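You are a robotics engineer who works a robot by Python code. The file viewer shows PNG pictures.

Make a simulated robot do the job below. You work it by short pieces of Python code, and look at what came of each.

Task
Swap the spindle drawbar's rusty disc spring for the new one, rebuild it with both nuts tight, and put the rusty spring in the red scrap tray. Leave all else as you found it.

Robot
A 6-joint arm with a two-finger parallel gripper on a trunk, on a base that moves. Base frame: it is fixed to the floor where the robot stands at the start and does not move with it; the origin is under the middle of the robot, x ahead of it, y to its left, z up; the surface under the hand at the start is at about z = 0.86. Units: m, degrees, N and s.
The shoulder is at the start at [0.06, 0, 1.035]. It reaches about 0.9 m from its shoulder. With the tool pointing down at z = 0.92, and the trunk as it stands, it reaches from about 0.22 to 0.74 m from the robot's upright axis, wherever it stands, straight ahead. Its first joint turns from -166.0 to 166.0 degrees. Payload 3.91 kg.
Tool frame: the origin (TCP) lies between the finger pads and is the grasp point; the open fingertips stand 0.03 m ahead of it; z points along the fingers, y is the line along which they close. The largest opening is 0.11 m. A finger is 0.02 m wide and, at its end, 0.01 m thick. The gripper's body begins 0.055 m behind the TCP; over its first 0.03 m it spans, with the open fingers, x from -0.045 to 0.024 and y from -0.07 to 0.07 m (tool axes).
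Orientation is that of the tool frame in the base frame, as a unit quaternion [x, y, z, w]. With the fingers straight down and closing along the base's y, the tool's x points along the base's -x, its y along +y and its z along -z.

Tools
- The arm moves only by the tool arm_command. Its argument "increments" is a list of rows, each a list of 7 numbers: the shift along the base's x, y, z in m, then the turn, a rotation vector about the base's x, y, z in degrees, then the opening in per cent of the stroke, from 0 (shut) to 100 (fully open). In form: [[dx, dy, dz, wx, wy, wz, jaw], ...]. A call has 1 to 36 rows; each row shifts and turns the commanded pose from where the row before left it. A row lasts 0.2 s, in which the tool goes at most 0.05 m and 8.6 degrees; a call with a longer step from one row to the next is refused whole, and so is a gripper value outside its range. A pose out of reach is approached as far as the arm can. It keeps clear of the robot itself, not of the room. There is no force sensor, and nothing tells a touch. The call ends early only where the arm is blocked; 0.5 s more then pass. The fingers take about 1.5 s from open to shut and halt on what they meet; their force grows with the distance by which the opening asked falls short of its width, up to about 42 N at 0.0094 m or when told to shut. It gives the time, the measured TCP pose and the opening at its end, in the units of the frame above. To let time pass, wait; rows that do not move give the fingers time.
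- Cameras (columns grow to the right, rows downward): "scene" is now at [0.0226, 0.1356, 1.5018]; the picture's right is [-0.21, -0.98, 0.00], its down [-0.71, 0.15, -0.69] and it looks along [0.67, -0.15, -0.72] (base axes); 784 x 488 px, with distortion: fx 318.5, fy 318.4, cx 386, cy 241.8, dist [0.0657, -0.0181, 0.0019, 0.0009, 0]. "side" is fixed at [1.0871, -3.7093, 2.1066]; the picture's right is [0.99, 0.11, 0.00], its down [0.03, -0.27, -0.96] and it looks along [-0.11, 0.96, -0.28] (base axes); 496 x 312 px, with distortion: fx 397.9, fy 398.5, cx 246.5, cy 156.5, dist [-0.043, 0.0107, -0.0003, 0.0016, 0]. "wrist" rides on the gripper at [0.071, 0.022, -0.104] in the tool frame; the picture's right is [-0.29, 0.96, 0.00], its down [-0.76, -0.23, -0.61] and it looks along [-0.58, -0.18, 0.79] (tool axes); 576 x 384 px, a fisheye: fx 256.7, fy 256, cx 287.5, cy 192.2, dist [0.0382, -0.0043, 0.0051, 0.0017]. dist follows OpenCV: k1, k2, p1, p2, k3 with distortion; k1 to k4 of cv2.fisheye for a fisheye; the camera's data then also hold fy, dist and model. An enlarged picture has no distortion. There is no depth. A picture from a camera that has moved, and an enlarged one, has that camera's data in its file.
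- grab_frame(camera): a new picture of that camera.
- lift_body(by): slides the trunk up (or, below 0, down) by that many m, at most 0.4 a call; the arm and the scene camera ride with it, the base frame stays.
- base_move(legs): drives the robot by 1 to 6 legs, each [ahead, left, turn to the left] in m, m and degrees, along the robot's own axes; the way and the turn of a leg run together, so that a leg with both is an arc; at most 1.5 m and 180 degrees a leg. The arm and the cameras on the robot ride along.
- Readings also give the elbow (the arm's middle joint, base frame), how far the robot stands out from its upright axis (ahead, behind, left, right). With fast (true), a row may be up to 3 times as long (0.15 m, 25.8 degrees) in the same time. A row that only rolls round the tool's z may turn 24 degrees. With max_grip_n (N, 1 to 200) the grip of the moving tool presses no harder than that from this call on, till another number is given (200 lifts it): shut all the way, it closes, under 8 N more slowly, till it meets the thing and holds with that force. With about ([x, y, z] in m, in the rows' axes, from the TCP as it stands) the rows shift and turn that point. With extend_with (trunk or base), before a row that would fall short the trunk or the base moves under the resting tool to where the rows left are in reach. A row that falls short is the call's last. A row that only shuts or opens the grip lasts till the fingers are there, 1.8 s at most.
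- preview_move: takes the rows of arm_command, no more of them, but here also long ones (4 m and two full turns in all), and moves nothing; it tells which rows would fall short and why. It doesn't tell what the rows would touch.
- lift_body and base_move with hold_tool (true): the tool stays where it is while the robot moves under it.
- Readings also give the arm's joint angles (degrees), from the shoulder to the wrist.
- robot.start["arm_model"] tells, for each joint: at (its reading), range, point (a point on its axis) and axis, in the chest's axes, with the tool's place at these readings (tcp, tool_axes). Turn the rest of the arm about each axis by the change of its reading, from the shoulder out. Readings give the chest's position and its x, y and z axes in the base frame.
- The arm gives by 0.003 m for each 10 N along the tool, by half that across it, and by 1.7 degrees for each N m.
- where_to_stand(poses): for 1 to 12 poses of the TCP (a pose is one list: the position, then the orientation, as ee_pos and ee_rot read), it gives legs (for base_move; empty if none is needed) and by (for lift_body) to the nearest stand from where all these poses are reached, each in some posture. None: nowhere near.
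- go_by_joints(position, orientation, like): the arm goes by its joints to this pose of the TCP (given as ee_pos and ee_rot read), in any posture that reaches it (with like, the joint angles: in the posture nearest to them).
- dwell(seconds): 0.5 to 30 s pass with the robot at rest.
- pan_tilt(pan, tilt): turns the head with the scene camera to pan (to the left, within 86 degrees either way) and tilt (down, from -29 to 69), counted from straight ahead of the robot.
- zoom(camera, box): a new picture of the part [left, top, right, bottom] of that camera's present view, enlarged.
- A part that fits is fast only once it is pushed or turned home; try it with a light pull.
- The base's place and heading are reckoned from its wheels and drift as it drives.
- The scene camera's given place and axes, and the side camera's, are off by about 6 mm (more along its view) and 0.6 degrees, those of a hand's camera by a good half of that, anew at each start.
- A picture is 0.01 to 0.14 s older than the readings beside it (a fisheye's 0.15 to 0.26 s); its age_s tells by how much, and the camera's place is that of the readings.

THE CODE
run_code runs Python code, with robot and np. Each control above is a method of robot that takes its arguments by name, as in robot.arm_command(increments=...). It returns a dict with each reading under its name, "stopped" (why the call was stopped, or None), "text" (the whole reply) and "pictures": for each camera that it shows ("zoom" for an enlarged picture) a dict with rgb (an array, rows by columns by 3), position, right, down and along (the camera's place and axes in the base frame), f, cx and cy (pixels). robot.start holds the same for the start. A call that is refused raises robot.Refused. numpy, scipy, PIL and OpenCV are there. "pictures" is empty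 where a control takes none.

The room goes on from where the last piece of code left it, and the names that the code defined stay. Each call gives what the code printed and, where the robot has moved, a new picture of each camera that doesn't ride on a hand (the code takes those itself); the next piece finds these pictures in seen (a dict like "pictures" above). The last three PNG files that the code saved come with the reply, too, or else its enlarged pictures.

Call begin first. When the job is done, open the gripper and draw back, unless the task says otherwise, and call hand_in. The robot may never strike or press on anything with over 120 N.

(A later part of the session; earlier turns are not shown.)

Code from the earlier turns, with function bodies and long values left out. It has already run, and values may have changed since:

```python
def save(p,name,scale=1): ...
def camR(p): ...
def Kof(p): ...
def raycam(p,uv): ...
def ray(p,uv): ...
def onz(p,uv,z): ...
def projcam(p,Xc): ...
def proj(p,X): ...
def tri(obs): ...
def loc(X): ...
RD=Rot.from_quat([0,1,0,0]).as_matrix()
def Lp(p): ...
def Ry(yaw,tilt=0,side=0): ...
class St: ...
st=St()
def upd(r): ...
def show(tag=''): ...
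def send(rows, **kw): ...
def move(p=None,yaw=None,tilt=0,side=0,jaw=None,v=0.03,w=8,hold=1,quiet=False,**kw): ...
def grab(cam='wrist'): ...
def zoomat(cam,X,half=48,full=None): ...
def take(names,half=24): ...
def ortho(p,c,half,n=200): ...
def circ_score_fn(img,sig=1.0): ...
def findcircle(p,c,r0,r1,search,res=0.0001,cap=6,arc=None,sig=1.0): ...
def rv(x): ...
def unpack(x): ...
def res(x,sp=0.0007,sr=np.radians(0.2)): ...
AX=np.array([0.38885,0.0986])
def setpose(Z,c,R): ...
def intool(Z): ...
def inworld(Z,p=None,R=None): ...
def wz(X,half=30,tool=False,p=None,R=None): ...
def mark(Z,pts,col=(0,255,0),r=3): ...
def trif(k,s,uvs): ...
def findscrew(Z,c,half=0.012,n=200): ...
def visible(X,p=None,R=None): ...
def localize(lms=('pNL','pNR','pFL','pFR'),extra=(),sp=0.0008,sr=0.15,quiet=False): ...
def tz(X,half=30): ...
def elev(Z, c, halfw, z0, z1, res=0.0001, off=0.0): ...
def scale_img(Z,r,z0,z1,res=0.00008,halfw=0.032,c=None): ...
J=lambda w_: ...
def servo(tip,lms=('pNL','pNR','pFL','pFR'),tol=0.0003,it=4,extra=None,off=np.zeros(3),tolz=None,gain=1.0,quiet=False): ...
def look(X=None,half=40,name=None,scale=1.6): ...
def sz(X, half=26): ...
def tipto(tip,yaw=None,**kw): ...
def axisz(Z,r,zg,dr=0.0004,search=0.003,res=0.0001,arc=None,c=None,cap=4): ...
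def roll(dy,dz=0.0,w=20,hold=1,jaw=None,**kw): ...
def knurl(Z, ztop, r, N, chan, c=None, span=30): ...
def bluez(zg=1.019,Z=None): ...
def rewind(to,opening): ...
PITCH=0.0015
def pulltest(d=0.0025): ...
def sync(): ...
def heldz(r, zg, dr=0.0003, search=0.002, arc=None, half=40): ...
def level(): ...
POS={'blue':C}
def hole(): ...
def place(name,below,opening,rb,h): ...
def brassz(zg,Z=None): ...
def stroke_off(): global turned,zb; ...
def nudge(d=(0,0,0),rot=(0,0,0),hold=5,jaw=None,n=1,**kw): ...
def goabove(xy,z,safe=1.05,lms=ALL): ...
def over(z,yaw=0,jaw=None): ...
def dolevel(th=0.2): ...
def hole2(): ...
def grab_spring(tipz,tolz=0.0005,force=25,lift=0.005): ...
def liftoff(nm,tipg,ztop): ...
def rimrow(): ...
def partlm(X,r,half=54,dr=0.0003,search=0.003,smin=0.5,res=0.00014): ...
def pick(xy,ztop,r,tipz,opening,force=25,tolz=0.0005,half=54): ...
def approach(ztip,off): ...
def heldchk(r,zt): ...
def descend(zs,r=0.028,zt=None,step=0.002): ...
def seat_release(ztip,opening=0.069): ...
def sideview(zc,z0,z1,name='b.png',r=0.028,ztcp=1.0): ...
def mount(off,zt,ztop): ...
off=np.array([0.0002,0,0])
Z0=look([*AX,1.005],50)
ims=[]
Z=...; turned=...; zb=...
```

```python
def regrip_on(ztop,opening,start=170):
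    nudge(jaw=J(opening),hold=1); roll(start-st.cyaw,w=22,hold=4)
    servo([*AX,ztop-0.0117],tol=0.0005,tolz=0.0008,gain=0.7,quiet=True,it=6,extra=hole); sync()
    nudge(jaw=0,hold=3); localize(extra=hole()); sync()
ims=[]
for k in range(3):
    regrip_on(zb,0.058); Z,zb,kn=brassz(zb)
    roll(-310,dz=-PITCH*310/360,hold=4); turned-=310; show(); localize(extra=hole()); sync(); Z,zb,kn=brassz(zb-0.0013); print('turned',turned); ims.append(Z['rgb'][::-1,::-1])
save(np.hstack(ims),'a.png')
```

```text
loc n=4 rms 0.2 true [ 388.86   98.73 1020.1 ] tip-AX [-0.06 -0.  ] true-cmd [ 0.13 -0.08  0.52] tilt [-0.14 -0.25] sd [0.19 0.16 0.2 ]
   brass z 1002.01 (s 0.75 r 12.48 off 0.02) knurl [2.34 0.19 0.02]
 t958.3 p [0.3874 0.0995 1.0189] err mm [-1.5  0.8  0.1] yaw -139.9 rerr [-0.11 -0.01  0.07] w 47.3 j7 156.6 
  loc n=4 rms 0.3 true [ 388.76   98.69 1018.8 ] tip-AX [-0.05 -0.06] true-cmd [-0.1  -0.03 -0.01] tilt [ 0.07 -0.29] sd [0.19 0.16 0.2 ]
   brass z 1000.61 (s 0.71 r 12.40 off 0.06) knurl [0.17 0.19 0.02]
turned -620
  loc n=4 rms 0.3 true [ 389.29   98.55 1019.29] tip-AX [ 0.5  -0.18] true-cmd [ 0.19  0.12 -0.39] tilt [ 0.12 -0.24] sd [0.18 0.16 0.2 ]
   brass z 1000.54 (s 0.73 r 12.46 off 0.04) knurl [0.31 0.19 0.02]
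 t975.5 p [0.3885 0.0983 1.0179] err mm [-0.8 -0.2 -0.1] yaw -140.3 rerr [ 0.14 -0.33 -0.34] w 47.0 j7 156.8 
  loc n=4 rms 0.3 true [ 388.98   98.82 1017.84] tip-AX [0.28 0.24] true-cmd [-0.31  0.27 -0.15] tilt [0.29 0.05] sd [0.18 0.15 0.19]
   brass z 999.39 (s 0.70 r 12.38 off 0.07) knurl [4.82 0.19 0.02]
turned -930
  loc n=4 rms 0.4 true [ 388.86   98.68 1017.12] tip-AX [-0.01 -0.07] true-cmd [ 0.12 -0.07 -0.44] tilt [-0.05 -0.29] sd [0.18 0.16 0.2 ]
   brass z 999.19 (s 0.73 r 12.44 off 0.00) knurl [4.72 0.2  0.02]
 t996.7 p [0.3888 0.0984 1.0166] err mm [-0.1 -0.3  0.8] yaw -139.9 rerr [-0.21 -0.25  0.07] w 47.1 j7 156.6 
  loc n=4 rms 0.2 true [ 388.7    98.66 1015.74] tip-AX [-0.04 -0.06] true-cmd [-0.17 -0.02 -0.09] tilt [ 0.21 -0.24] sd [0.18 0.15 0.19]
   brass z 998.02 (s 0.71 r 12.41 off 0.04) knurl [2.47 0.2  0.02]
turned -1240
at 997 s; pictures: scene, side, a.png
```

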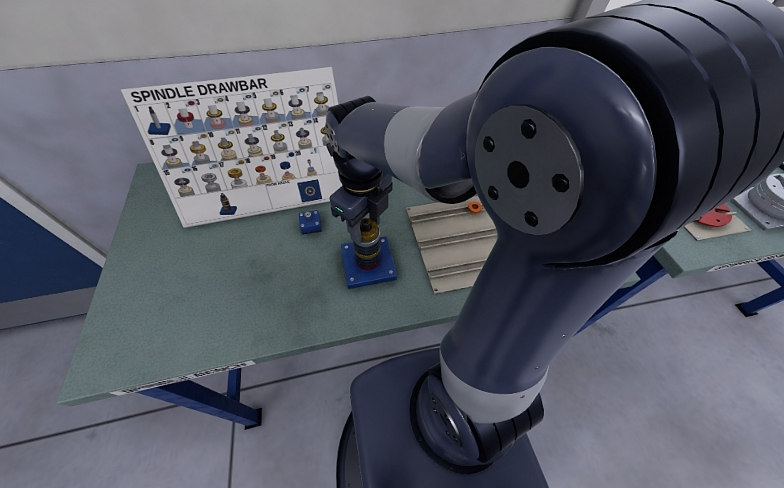

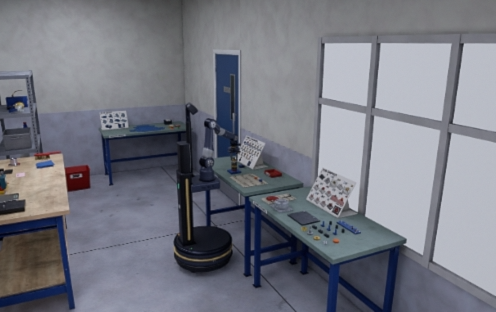

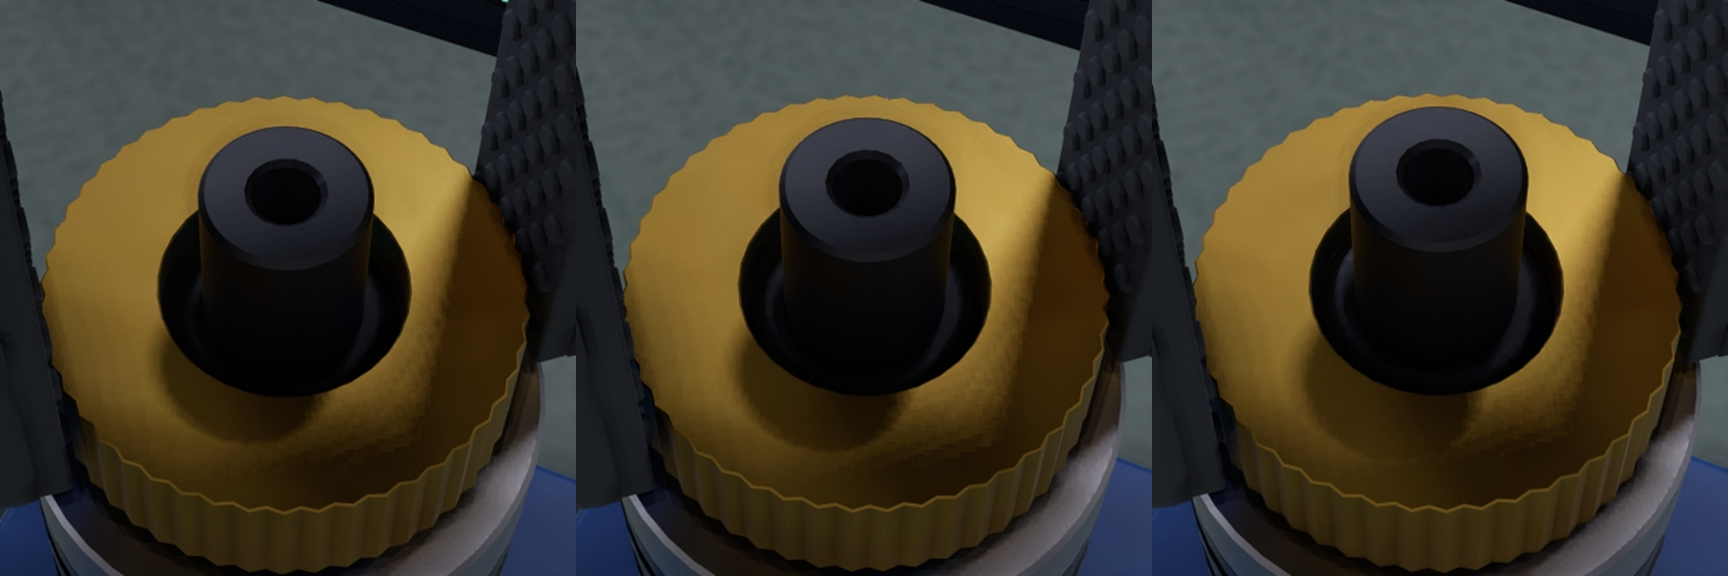

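```python
def wrap(x,p): return (x+p/2)%p-p/2
def tyaw():
    M=st.tR@RD.T; return np.degrees(np.arctan2(M[1,0],M[0,0]))
regrip_on(zb,0.058); Z,zb,kn=brassz(zb)
roll(-130,dz=-PITCH*130/360,hold=4); turned-=130; show(); localize(extra=hole()); Z,zb,kn=brassz(zb-0.0005)
stuck=0
for k in range(14):
    y0,k0=tyaw(),kn[0]
    roll(-10,w=3.4,hold=4); turned-=10; localize(extra=hole(),quiet=True); Z,zb,kn=brassz(zb)
    dy=tyaw()-y0; slip=wrap((kn[0]-k0)-dy,7.5)
    print(turned,'hand %.1f  slip(mod) %.1f  yaw lag %.2f  w %.1f'%(dy,slip,wrap(tyaw()-st.cyaw,360),st.w*1e3))
    if abs(slip)>1.0 or abs(dy)<8.5: stuck+=1
    if stuck>=1: break
save(Z['rgb'][::-1,::-1],'a.png',1.3); save(sz([*AX,0.99],34),'c.png',1.3)
```

```text
loc n=4 rms 0.2 true [ 389.26   98.64 1016.28] tip-AX [ 0.31 -0.1 ] true-cmd [ 0.15  0.31 -0.34] tilt [-0.19 -0.27] sd [0.18 0.16 0.19]
   brass z 998.05 (s 0.71 r 12.43 off 0.00) knurl [2.53 0.19 0.02]
 t1010.0 p [0.3891 0.0982 1.0163] err mm [-0.2 -0.4  0.6] yaw 39.7 rerr [ 0.21  0.25 -0.25] w 47.0 j7 -23.6 
  loc n=4 rms 0.1 true [ 388.77   98.32 1015.69] tip-AX [-0.2  -0.18] true-cmd [-0.49 -0.32 -0.05] tilt [-0.22  0.18] sd [0.18 0.15 0.19]
   brass z 997.49 (s 0.67 r 12.35 off 0.04) knurl [7.43 0.19 0.03]
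   brass z 997.47 (s 0.68 r 12.37 off 0.02) knurl [5.11 0.19 0.03]
-1380 hand -9.8  slip(mod) 0.0  yaw lag -0.10  w 47.0
   brass z 997.28 (s 0.67 r 12.32 off 0.05) knurl [2.82 0.19 0.03]
-1390 hand -9.8  slip(mod) 0.0  yaw lag 0.07  w 47.0
   brass z 997.24 (s 0.66 r 12.34 off 0.05) knurl [0.09 0.19 0.03]
-1400 hand -10.4  slip(mod) 0.1  yaw lag -0.31  w 47.0
   brass z 997.34 (s 0.67 r 12.36 off 0.01) knurl [5.04 0.19 0.02]
-1410 hand -10.1  slip(mod) 0.0  yaw lag -0.38  w 47.0
   brass z 997.34 (s 0.67 r 12.35 off 0.04) knurl [3.12 0.2  0.02]
-1420 hand -9.6  slip(mod) 0.1  yaw lag 0.06  w 47.0
   brass z 997.31 (s 0.69 r 12.39 off 0.01) knurl [1.06 0.19 0.02]
-1430 hand -9.9  slip(mod) 0.3  yaw lag 0.17  w 47.0
   brass z 997.29 (s 0.70 r 12.41 off 0.01) knurl [0.23 0.2  0.02]
-1440 hand -9.9  slip(mod) 1.5  yaw lag 0.31  w 47.2
at 1021 s; pictures: scene, side, a.png, c.png
```

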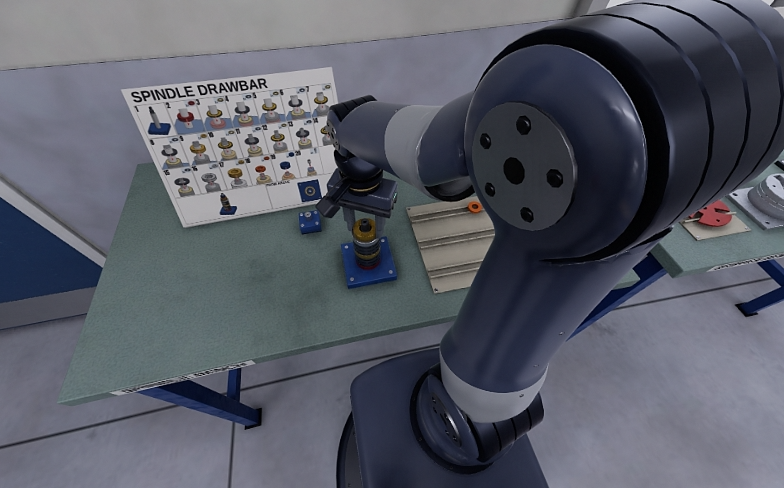

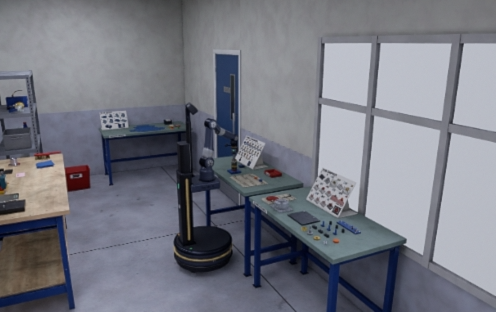

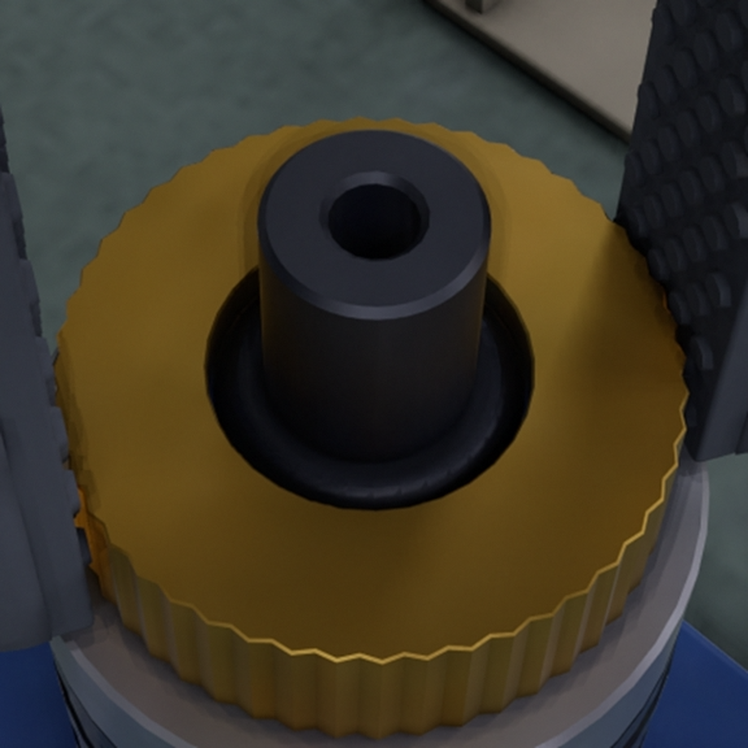

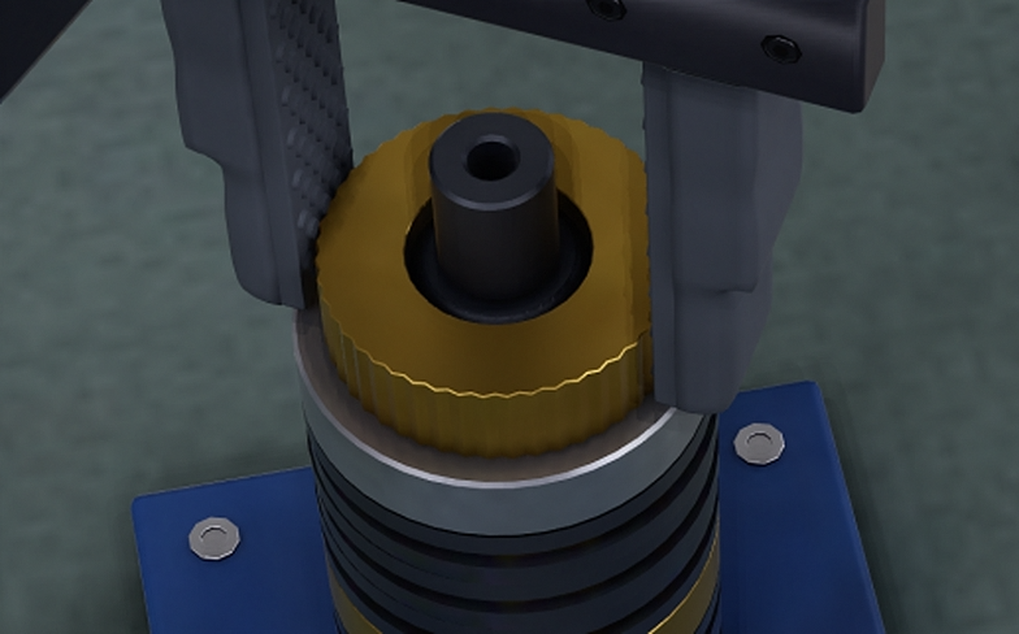

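```python
for k in range(8):
    y0,k0=tyaw(),kn[0]
    roll(-3,w=1.5,hold=4); turned-=3; localize(extra=hole(),quiet=True); Z,zb,kn=brassz(zb)
    print(turned,'hand %.1f  nut %.2f  yaw lag %.2f  w %.1f'%(tyaw()-y0,wrap(kn[0]-k0,7.5),wrap(tyaw()-st.cyaw,360),st.w*1e3))
```

```text
brass z 997.15 (s 0.69 r 12.41 off 0.03) knurl [5.15 0.19 0.02]
-1443 hand -2.8  nut -2.57  yaw lag 0.49  w 47.2
   brass z 997.26 (s 0.70 r 12.45 off 0.02) knurl [4.39 0.19 0.02]
-1446 hand -2.7  nut -0.76  yaw lag 0.79  w 47.2
   brass z 997.27 (s 0.70 r 12.43 off 0.05) knurl [4.55 0.19 0.02]
-1449 hand -2.4  nut 0.16  yaw lag 1.38  w 46.6
   brass z 997.23 (s 0.70 r 12.43 off 0.02) knurl [4.44 0.2  0.03]
-1452 hand -3.8  nut -0.11  yaw lag 0.56  w 46.6
   brass z 997.17 (s 0.71 r 12.40 off 0.01) knurl [4.42 0.19 0.06]
-1455 hand -3.2  nut -0.02  yaw lag 0.41  w 46.6
   brass z 997.13 (s 0.69 r 12.39 off 0.02) knurl [4.53 0.19 0.06]
-1458 hand -2.7  nut 0.11  yaw lag 0.68  w 46.9
   brass z 997.03 (s 0.69 r 12.38 off 0.01) knurl [4.47 0.18 0.07]
-1461 hand -2.4  nut -0.05  yaw lag 1.26  w 47.1
   brass z 997.13 (s 0.67 r 12.36 off 0.00) knurl [4.44 0.2  0.09]
-1464 hand -3.3  nut -0.04  yaw lag 0.94  w 47.4
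at 1031 s; pictures: scene, side, 3032_zoom.png, 3033_zoom.png, 3034_zoom.png
```

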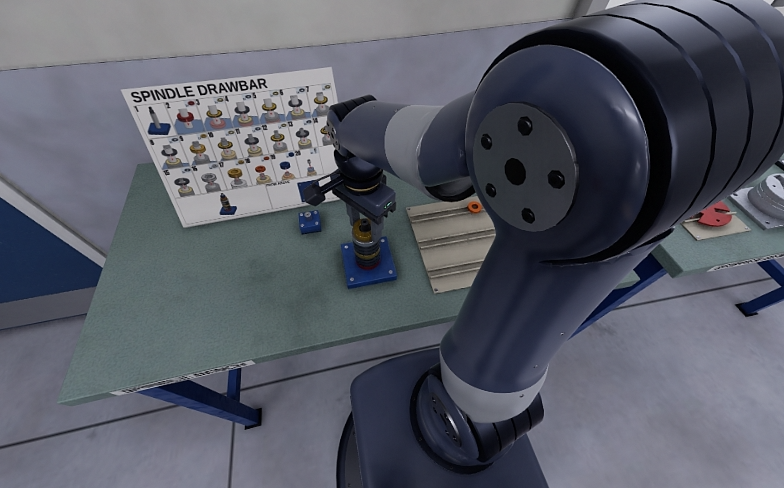

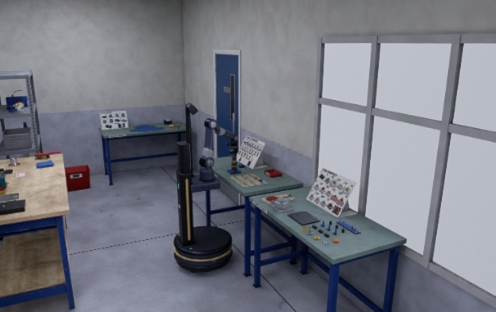

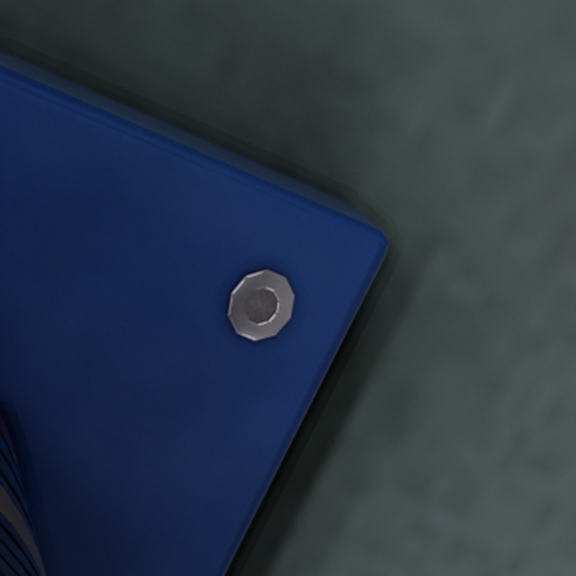

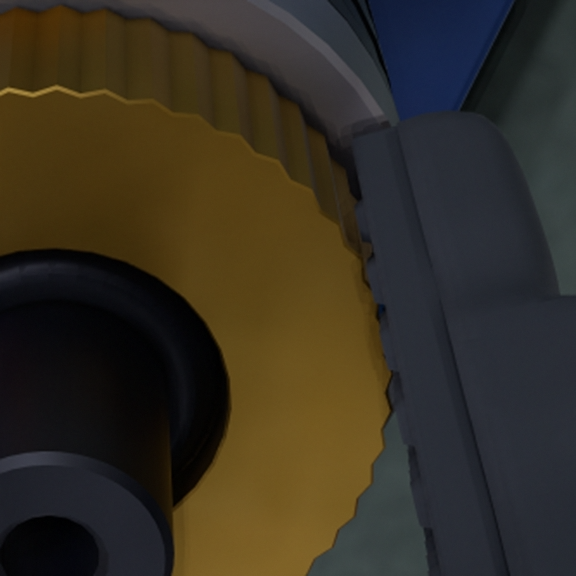

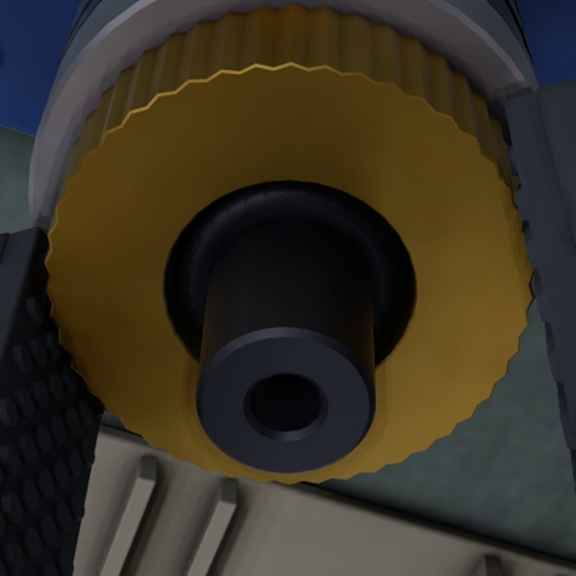

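```python
nudge(jaw=J(0.06),hold=4); localize(extra=hole()); Z,zb,kn=brassz(zb); sync()
nudge([0,0,0.045],n=4,hold=1); roll(-st.cyaw,hold=5); localize(extra=hole()); sync(); Z,zb,kn=brassz(zb); KB=kn[0]
dolevel(0.25); localize(quiet=True); sync()
save(sz([*AX,0.99],34),'c.png',1.3)
Ch=pick(POS['orange'],0.8790,0.0083,0.8739,0.047,force=25,tolz=0.0006,half=40)
```

```text
loc n=4 rms 0.2 true [ 389.78   98.42 1016.66] tip-AX [ 0.86 -0.08] true-cmd [ 0.52 -0.22  0.92] tilt [-0.13  0.19] sd [0.15 0.19 0.19]
   brass z 997.05 (s 0.68 r 12.35 off 0.05) knurl [4.42 0.2  0.1 ]
  loc n=4 rms 0.1 true [ 390.03   97.97 1060.37] tip-AX [ 1.07 -0.69] true-cmd [ 0.25 -0.45 -1.29] tilt [-0.21 -0.11] sd [0.21 0.19 0.23]
   brass z 997.14 (s 0.71 r 12.40 off 0.03) knurl [4.4  0.19 0.02]
  loc n=2 rms 0.2 true [ 485.66 -191.9   936.45] tip-AX [  96.74 -290.22] true-cmd [-2.23  2.2   1.45] tilt [-0.15  0.54] sd [0.31 0.52 0.32]
   levelled by [-0.54 -0.15  0.32]
part at [ 0.4875 -0.1943  0.879 ] 0.008265058747076316 0.8014341141411265
  servo n=3 err [ 1.19  1.27 -2.25] tilt [ 0.07 -0.2 ]
  servo n=3 err [ 0.22  0.34 -0.69] tilt [ 0.07 -0.2 ]
  servo n=3 err [ 0.22  0.34 -1.89] tilt [ 0.07 -0.2 ]
  servo n=3 err [-0.39  0.32 -0.5 ] tilt [ 0.05 -0.2 ]
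grip t1049.5 p [ 0.4882 -0.1949  0.9055] err mm [ 0.3 -0.4  1.1] yaw -0.2 rerr [-0.22  0.06 -0.23] w 32.7 j7 -24.2 
  loc n=3 rms 0.4 true [ 487.82 -194.1   905.24] tip-AX [  98.92 -292.82] true-cmd [-0.07  0.44  0.84] tilt [-0.11 -0.23] sd [0.2  0.18 0.28]
  loc n=2 rms 0.2 true [ 489.58 -192.86  955.99] tip-AX [ 100.71 -291.58] true-cmd [ 1.75  1.24 -1.26] tilt [-0.05 -0.21] sd [0.33 0.48 0.34]
 t1052.5 p [ 0.489  -0.1926  0.9567] err mm [-0.6  0.3  0.7] yaw -0.2 rerr [-0.22  0.06 -0.23] w 32.7 j7 -23.9 
held [ 0.3091 -0.1542 26.2446] 0.008330532928675234 0.6954073471227464 w 0.0327 tipg 0.8752446321301186
at 1053 s; pictures: scene, side, c.png, a.png
```

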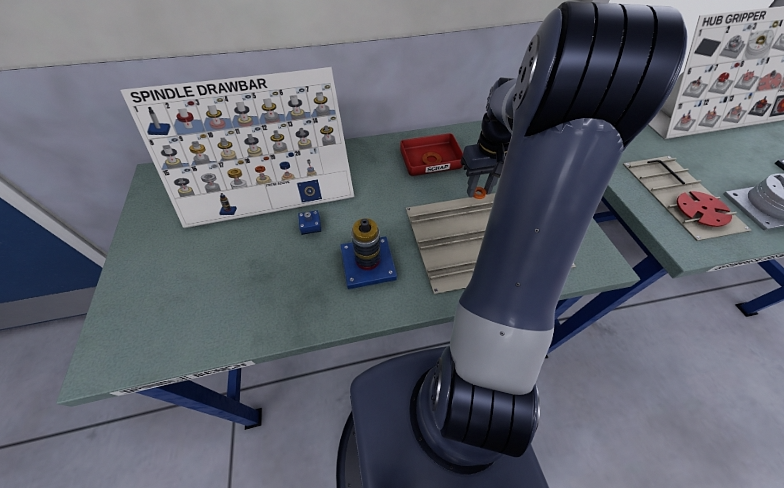

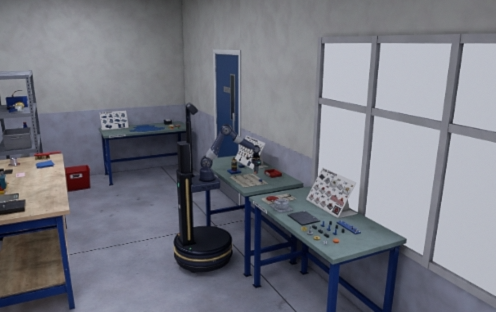

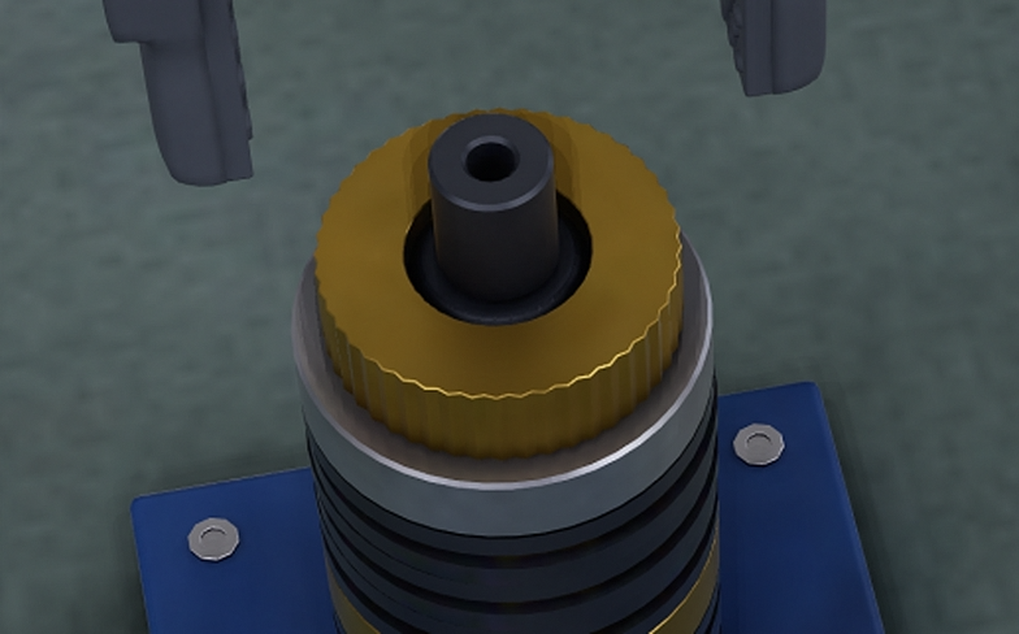

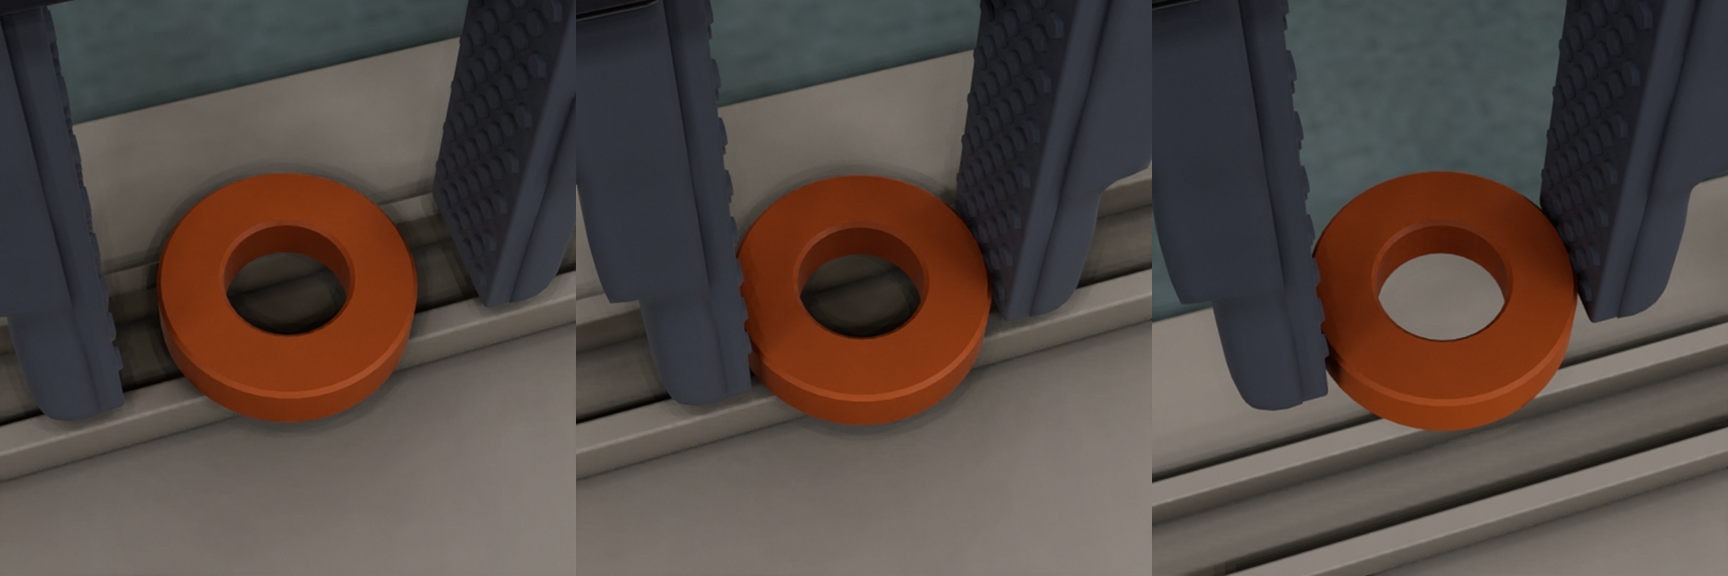

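```python
off=np.array([0.00052,0,0]); zt=0.026
def hole3():
    h=hole()
    return h if h and st.hole[2]>0.68 else []
over(1.04); dolevel(0.25)
servo([*AX,1.028],tol=0.001,tolz=0.002,gain=0.7,it=4,off=off); 
servo([*AX,1.022],tol=0.00035,tolz=0.001,gain=0.7,extra=hole3,it=10,off=off); sync()
Z0=look([*AX,1.02],40); ims=[Z0]
for z in (1.018,1.013):
    nudge([0,0,z-st.tip[2]],n=4); localize(extra=hole3()); sync(); ims.append(look([*AX,z],40))
    if st.tip[2]-z>0.002: print('HELD UP'); break
save(np.hstack([z['rgb'][::-1,::-1] for z in ims]),'a.png'); save(sz([*AX,1.01],34),'c.png',1.3)
```

```text
hole not used 0.302900647240993 0.003173542028822921
  loc n=3 rms 0.1 true [ 386.82   97.78 1071.61] tip-AX [-1.94 -0.94] true-cmd [-2.03 -0.82  1.61] tilt [ 0.17 -0.25] sd [0.38 0.42 0.25]
  servo n=3 err [  2.45   0.94 -13.6 ] tilt [ 0.17 -0.25]
  servo n=3 err [ 0.15  1.48 -2.69] tilt [ 0.04 -0.14]
  servo n=3 err [-0.17  0.34 -1.25] tilt [ 0.06 -0.22]
   hole not used 0.2907324109290966 0.0031485439823292108
  servo n=3 err [-0.17  0.34 -7.26] tilt [ 0.06 -0.22]
  servo n=3 err [ 0.36 -0.02 -1.94] tilt [ 0.03 -0.19]
   hole not used 0.6389065156970044 0.003095042551038515
  servo n=3 err [-0.74  0.39 -0.66] tilt [ 0.03 -0.24]
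  servo n=3 err [-0.06 -0.28  0.01] tilt [ 0.06 -0.28]
  loc n=3 rms 0.4 true [ 389.6    99.64 1047.32] tip-AX [0.76 0.83] true-cmd [ 0.2   0.61 -0.68] tilt [ 0.01 -0.39] sd [0.34 0.38 0.23]
  loc n=4 rms 0.2 true [ 389.79   99.07 1043.32] tip-AX [0.95 0.3 ] true-cmd [ 0.19 -0.57  0.32] tilt [ 0.01 -0.33] sd [0.2  0.17 0.21]
at 1070 s; pictures: scene, side, a.png, c.png
```

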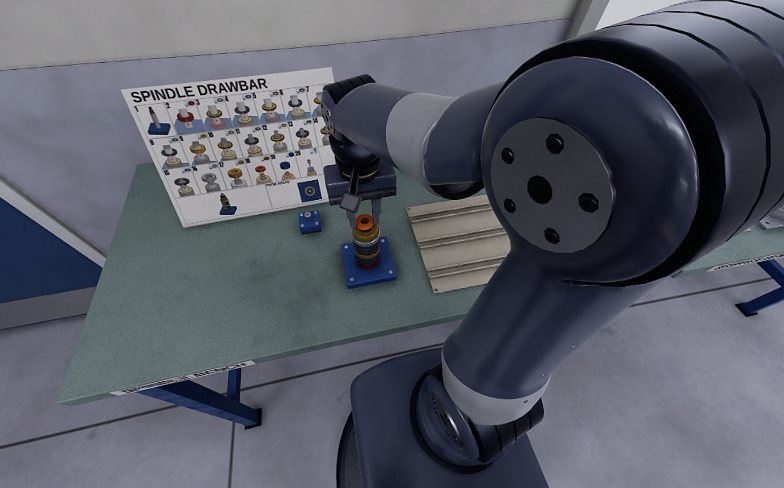

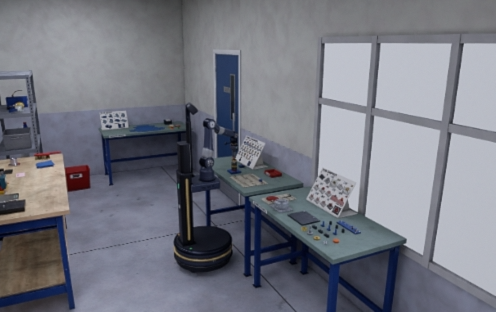

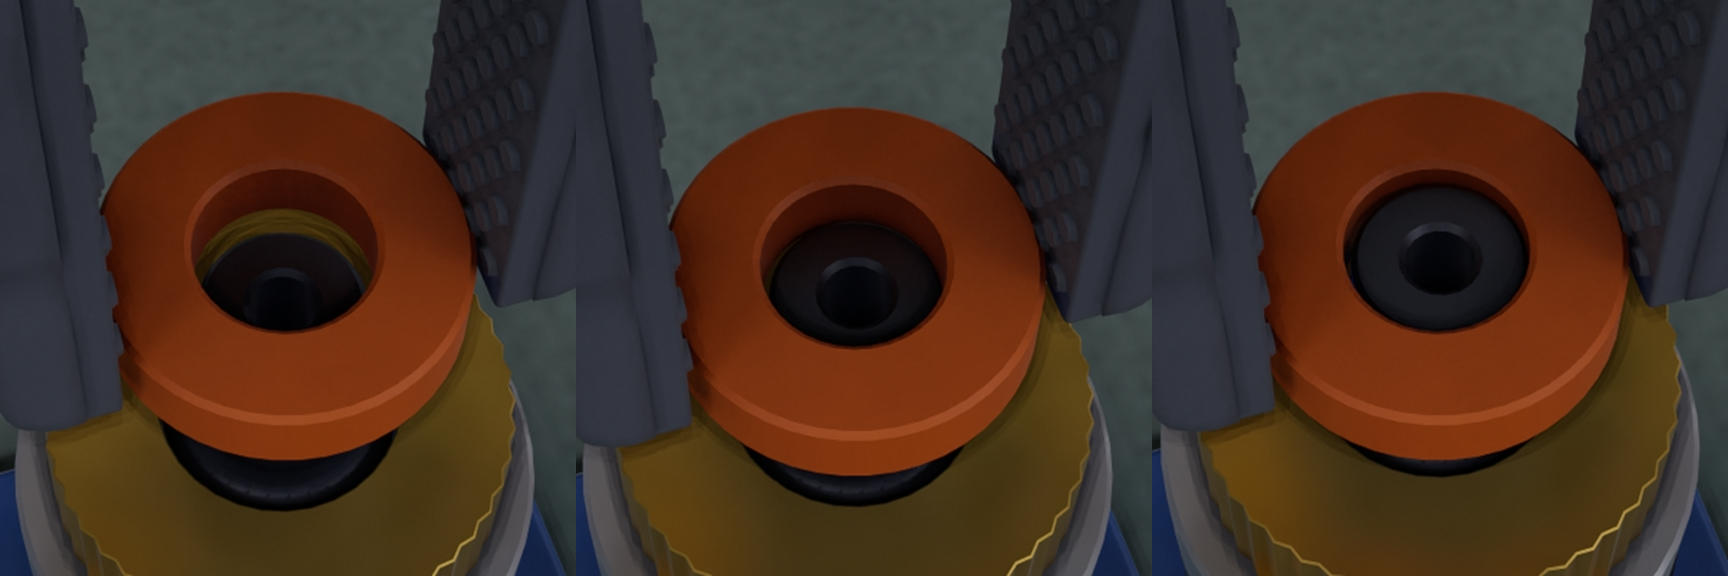

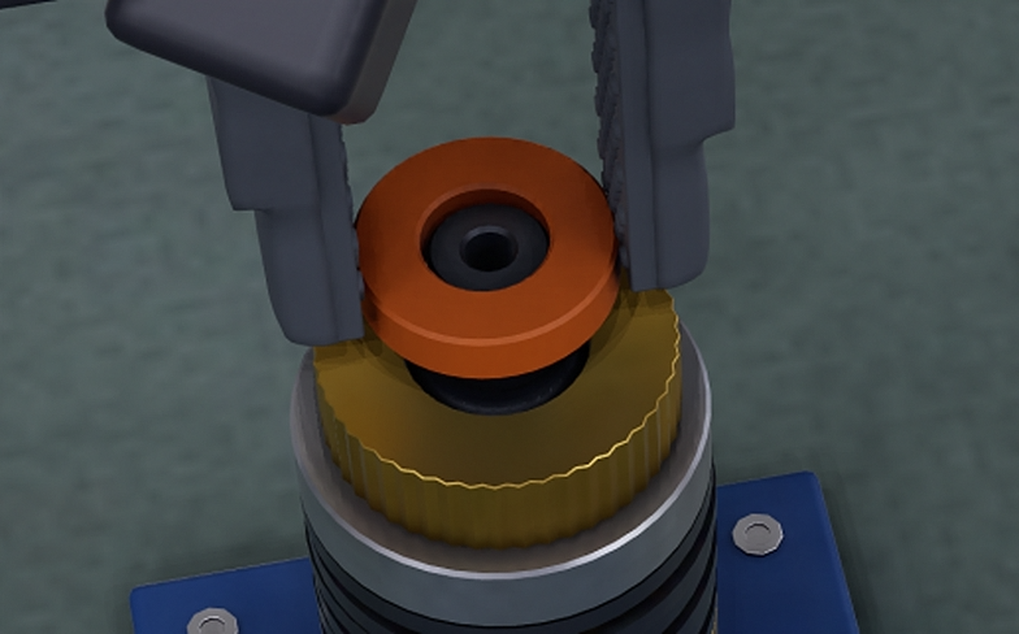

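```python
nudge([0,0,1.0035-st.tip[2]],n=5); localize(extra=hole()); sync()
Za,Zb=seat_release(1.0006,0.046)
save(np.hstack([z['rgb'][::-1,::-1] for z in (Za,Zb)]),'b.png'); save(sz([*AX,1.0],34),'c.png',1.3)
Ch=pick(POS['blue'],0.886,0.00828,0.8741,0.049,force=200,tolz=0.0008,half=40)
```

```text
loc n=4 rms 0.3 true [ 389.85   99.09 1034.58] tip-AX [0.99 0.32] true-cmd [0.06 0.02 1.08] tilt [-0.02 -0.32] sd [0.2  0.16 0.21]
  loc n=4 rms 0.2 true [ 389.84   99.05 1030.39] tip-AX [0.98 0.3 ] true-cmd [-0.01 -0.04 -0.21] tilt [-0.02 -0.29] sd [0.19 0.16 0.2 ]
  loc n=4 rms 0.2 true [ 390.21   99.75 1030.  ] tip-AX [1.35 0.97] true-cmd [ 0.36  0.66 -0.6 ] tilt [-0.03 -0.34] sd [0.19 0.16 0.2 ]
  loc n=4 rms 0.2 true [ 389.31   99.01 1064.63] tip-AX [0.44 0.24] true-cmd [ 0.46  0.41 -0.37] tilt [-0.04 -0.33] sd [0.22 0.19 0.23]
  loc n=1 rms 0.1 true [ 487.69 -291.37  932.76] tip-AX [  98.81 -390.11] true-cmd [-1.36 -3.53 -2.24] tilt [-0.06 -0.27] sd [0.6  0.71 0.65]
part at [ 0.4892 -0.2874  0.886 ] 0.008269356687651538 0.7522017463167631
  servo n=1 err [-0.09 -0.31 -2.46] tilt [-0.07 -0.22]
  servo n=1 err [-1.24 -0.95 -1.39] tilt [-0.07 -0.22]
  servo n=1 err [ 0.37 -1.28 -1.46] tilt [-0.06 -0.23]
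  servo n=1 err [ 1.34 -0.24 -1.34] tilt [-0.07 -0.22]
  servo n=1 err [ 1.34 -0.24 -2.54] tilt [-0.07 -0.22]
  servo n=1 err [ 0.63  0.03 -1.89] tilt [-0.07 -0.22]
  servo n=1 err [-0.4   0.41  0.29] tilt [-0.07 -0.21]
grip t1094.6 p [ 0.4909 -0.2872  0.9042] err mm [1.3 0.5 0.4] yaw -0.3 rerr [-0.19  0.17 -0.27] w 34.8 j7 -33.3 
  loc n=1 rms 0.2 true [ 489.29 -287.48  903.52] tip-AX [ 100.34 -386.18] true-cmd [-0.3   0.19 -0.29] tilt [-0.19 -0.19] sd [0.52 0.23 0.83]
  loc n=1 rms 0.1 true [ 489.77 -287.97  954.06] tip-AX [ 100.82 -386.67] true-cmd [ 0.48 -0.49 -1.46] tilt [-0.18 -0.19] sd [0.59 0.68 0.66]
 t1097.4 p [ 0.4899 -0.288   0.9541] err mm [ 0.2 -0.1  0. ] yaw -0.3 rerr [-0.19  0.17 -0.27] w 34.8 j7 -33.4 
held [ 0.0084  0.2032 17.5195] 0.008225090164576294 0.6737675279936096 w 0.0348 tipg 0.8735195335916991
at 1097 s; pictures: scene, side, b.png, c.png, a.png
```

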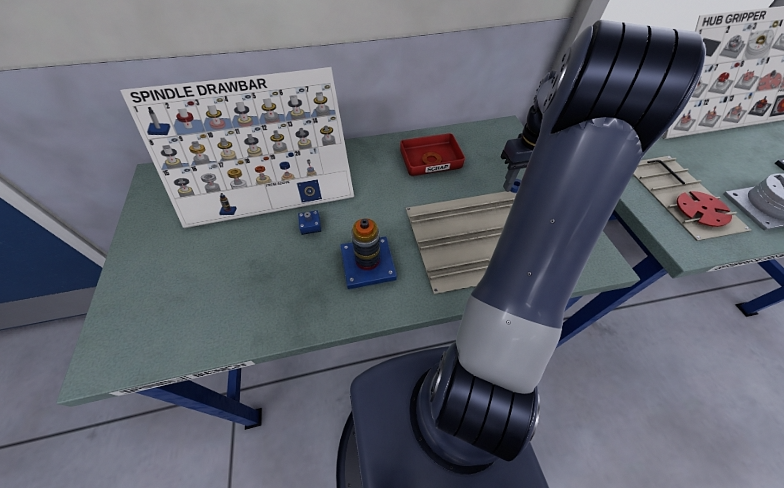

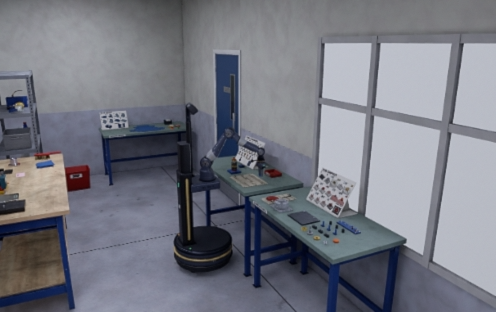

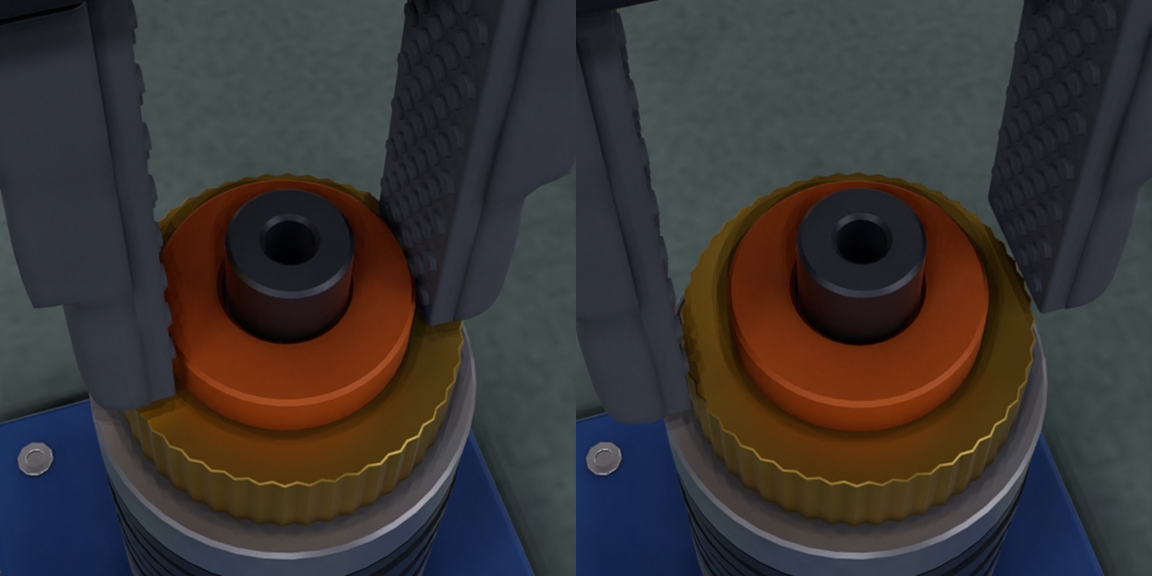

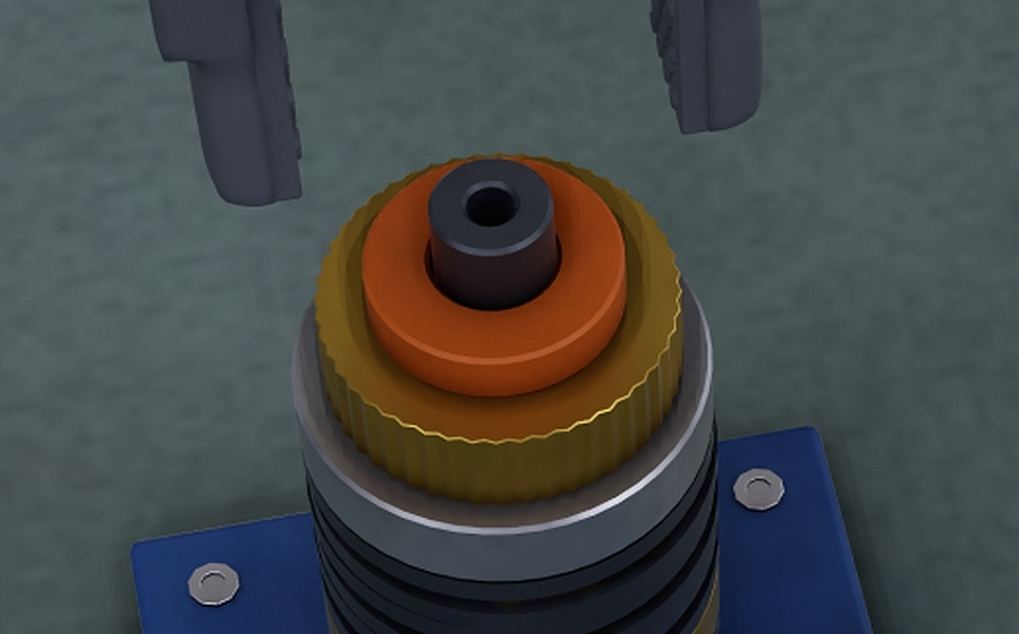

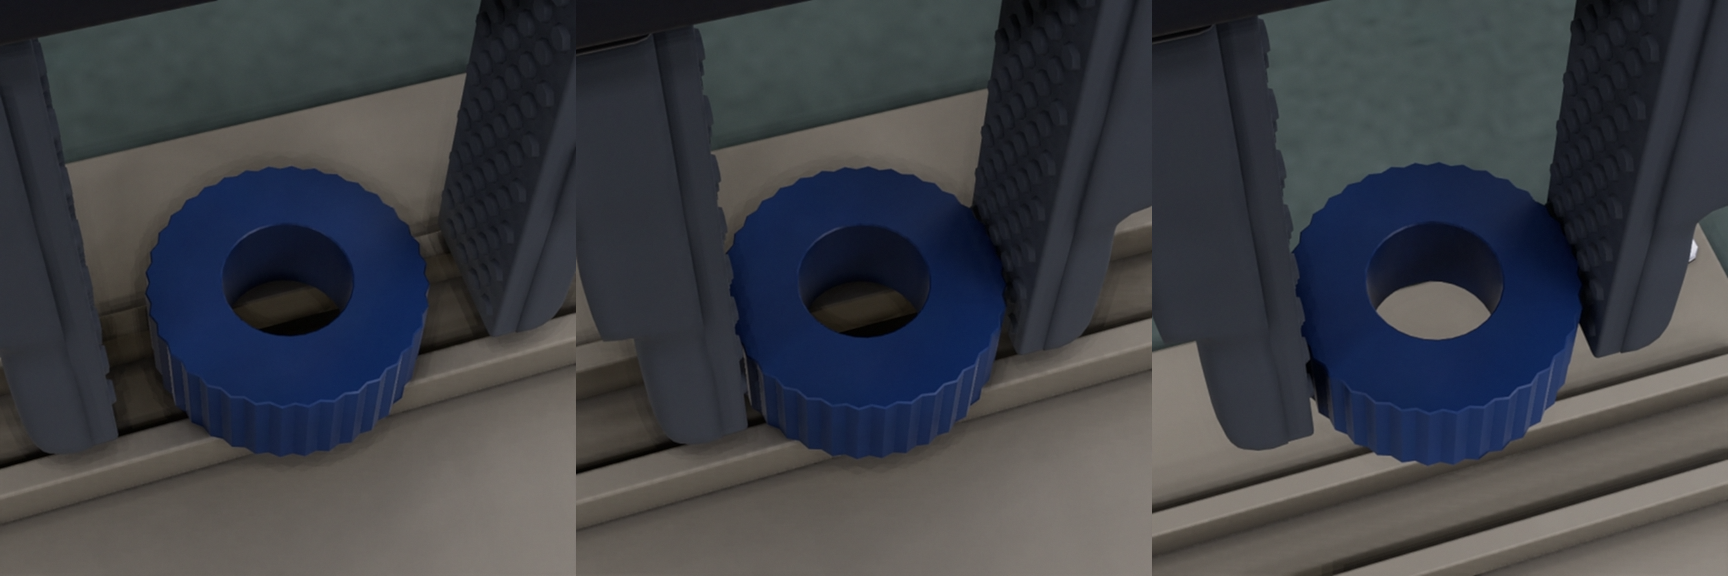

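```python
off=np.array([-0.0005,0,0]); zt=0.0184
over(1.04); roll(170,hold=5); localize(); sync(); dolevel(0.3)
servo([*AX,1.027],tol=0.001,tolz=0.002,gain=0.7,it=4,off=off); 
servo([*AX,1.021],tol=0.00035,tolz=0.001,gain=0.7,it=10,off=off); sync()
ims=[look([*AX,1.025],40)]
for z in (1.017,1.0145,1.012,1.0105):
    nudge([0,0,max(z-st.tip[2],-0.004)],n=3); localize(); sync(); Z=look([*AX,1.02],40)
    if st.tip[2]-z>0.001 and z<1.014: print('rests'); break
    if st.tip[2]-z>0.002: print('HELD UP'); break
Zq,o1,o2=bluez(st.tip[2]+0.0116); ims+=[Z,Zq]
save(np.hstack([z['rgb'][::-1,::-1] for z in ims]),'a.png'); save(sz([*AX,1.01],34),'c.png',1.3)
```

```text
hole not used 0.4012234690045939 0.0031793880914754253
  loc n=3 rms 0.1 true [ 388.74   99.2  1070.23] tip-AX [-0.17  0.42] true-cmd [-0.11  0.6   0.23] tilt [-0.13 -0.36] sd [0.38 0.44 0.24]
  loc n=3 rms 0.4 true [ 388.98   98.87 1073.13] tip-AX [0.15 0.52] true-cmd [ 0.24 -0.33  2.91] tilt [0.03 0.48] sd [0.4  0.41 0.25]
   levelled by [-0.48  0.03  0.28]
  servo n=3 err [  0.08  -0.54 -15.45] tilt [-0.12 -0.12]
  servo n=3 err [ 0.77  0.13 -4.1 ] tilt [-0.14 -0.06]
  servo n=3 err [-0.45 -0.26 -1.57] tilt [-0.11 -0.06]
  servo n=3 err [-0.45 -0.26 -7.58] tilt [-0.11 -0.06]
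  servo n=3 err [ 0.36  0.03 -2.13] tilt [-0.09 -0.13]
  servo n=3 err [ 0.8  -0.44 -0.8 ] tilt [-0.13 -0.09]
  servo n=3 err [-0.19  0.32 -0.07] tilt [-0.09 -0.  ]
  loc n=3 rms 0.2 true [ 389.04   99.21 1047.49] tip-AX [0.18 0.59] true-cmd [-0.54  1.02  0.42] tilt [-0.02 -0.05] sd [0.39 0.37 0.23]
  loc n=3 rms 0.3 true [ 389.2   97.9 1044.2] tip-AX [ 0.33 -0.68] true-cmd [ 0.16 -1.31 -0.3 ] tilt [-0.04  0.03] sd [0.36 0.36 0.23]
  loc n=3 rms 0.4 true [ 389.35   98.23 1043.67] tip-AX [ 0.47 -0.31] true-cmd [0.15 0.32 1.67] tilt [-0.05  0.12] sd [0.36 0.4  0.23]
rests
   nut z 1025.07 (s 0.84) hole 1015.92 (s 0.58, r 3.34) diff 9.14 knurl [1.6  0.2  0.03]
at 1121 s; pictures: scene, side, a.png, c.png
```

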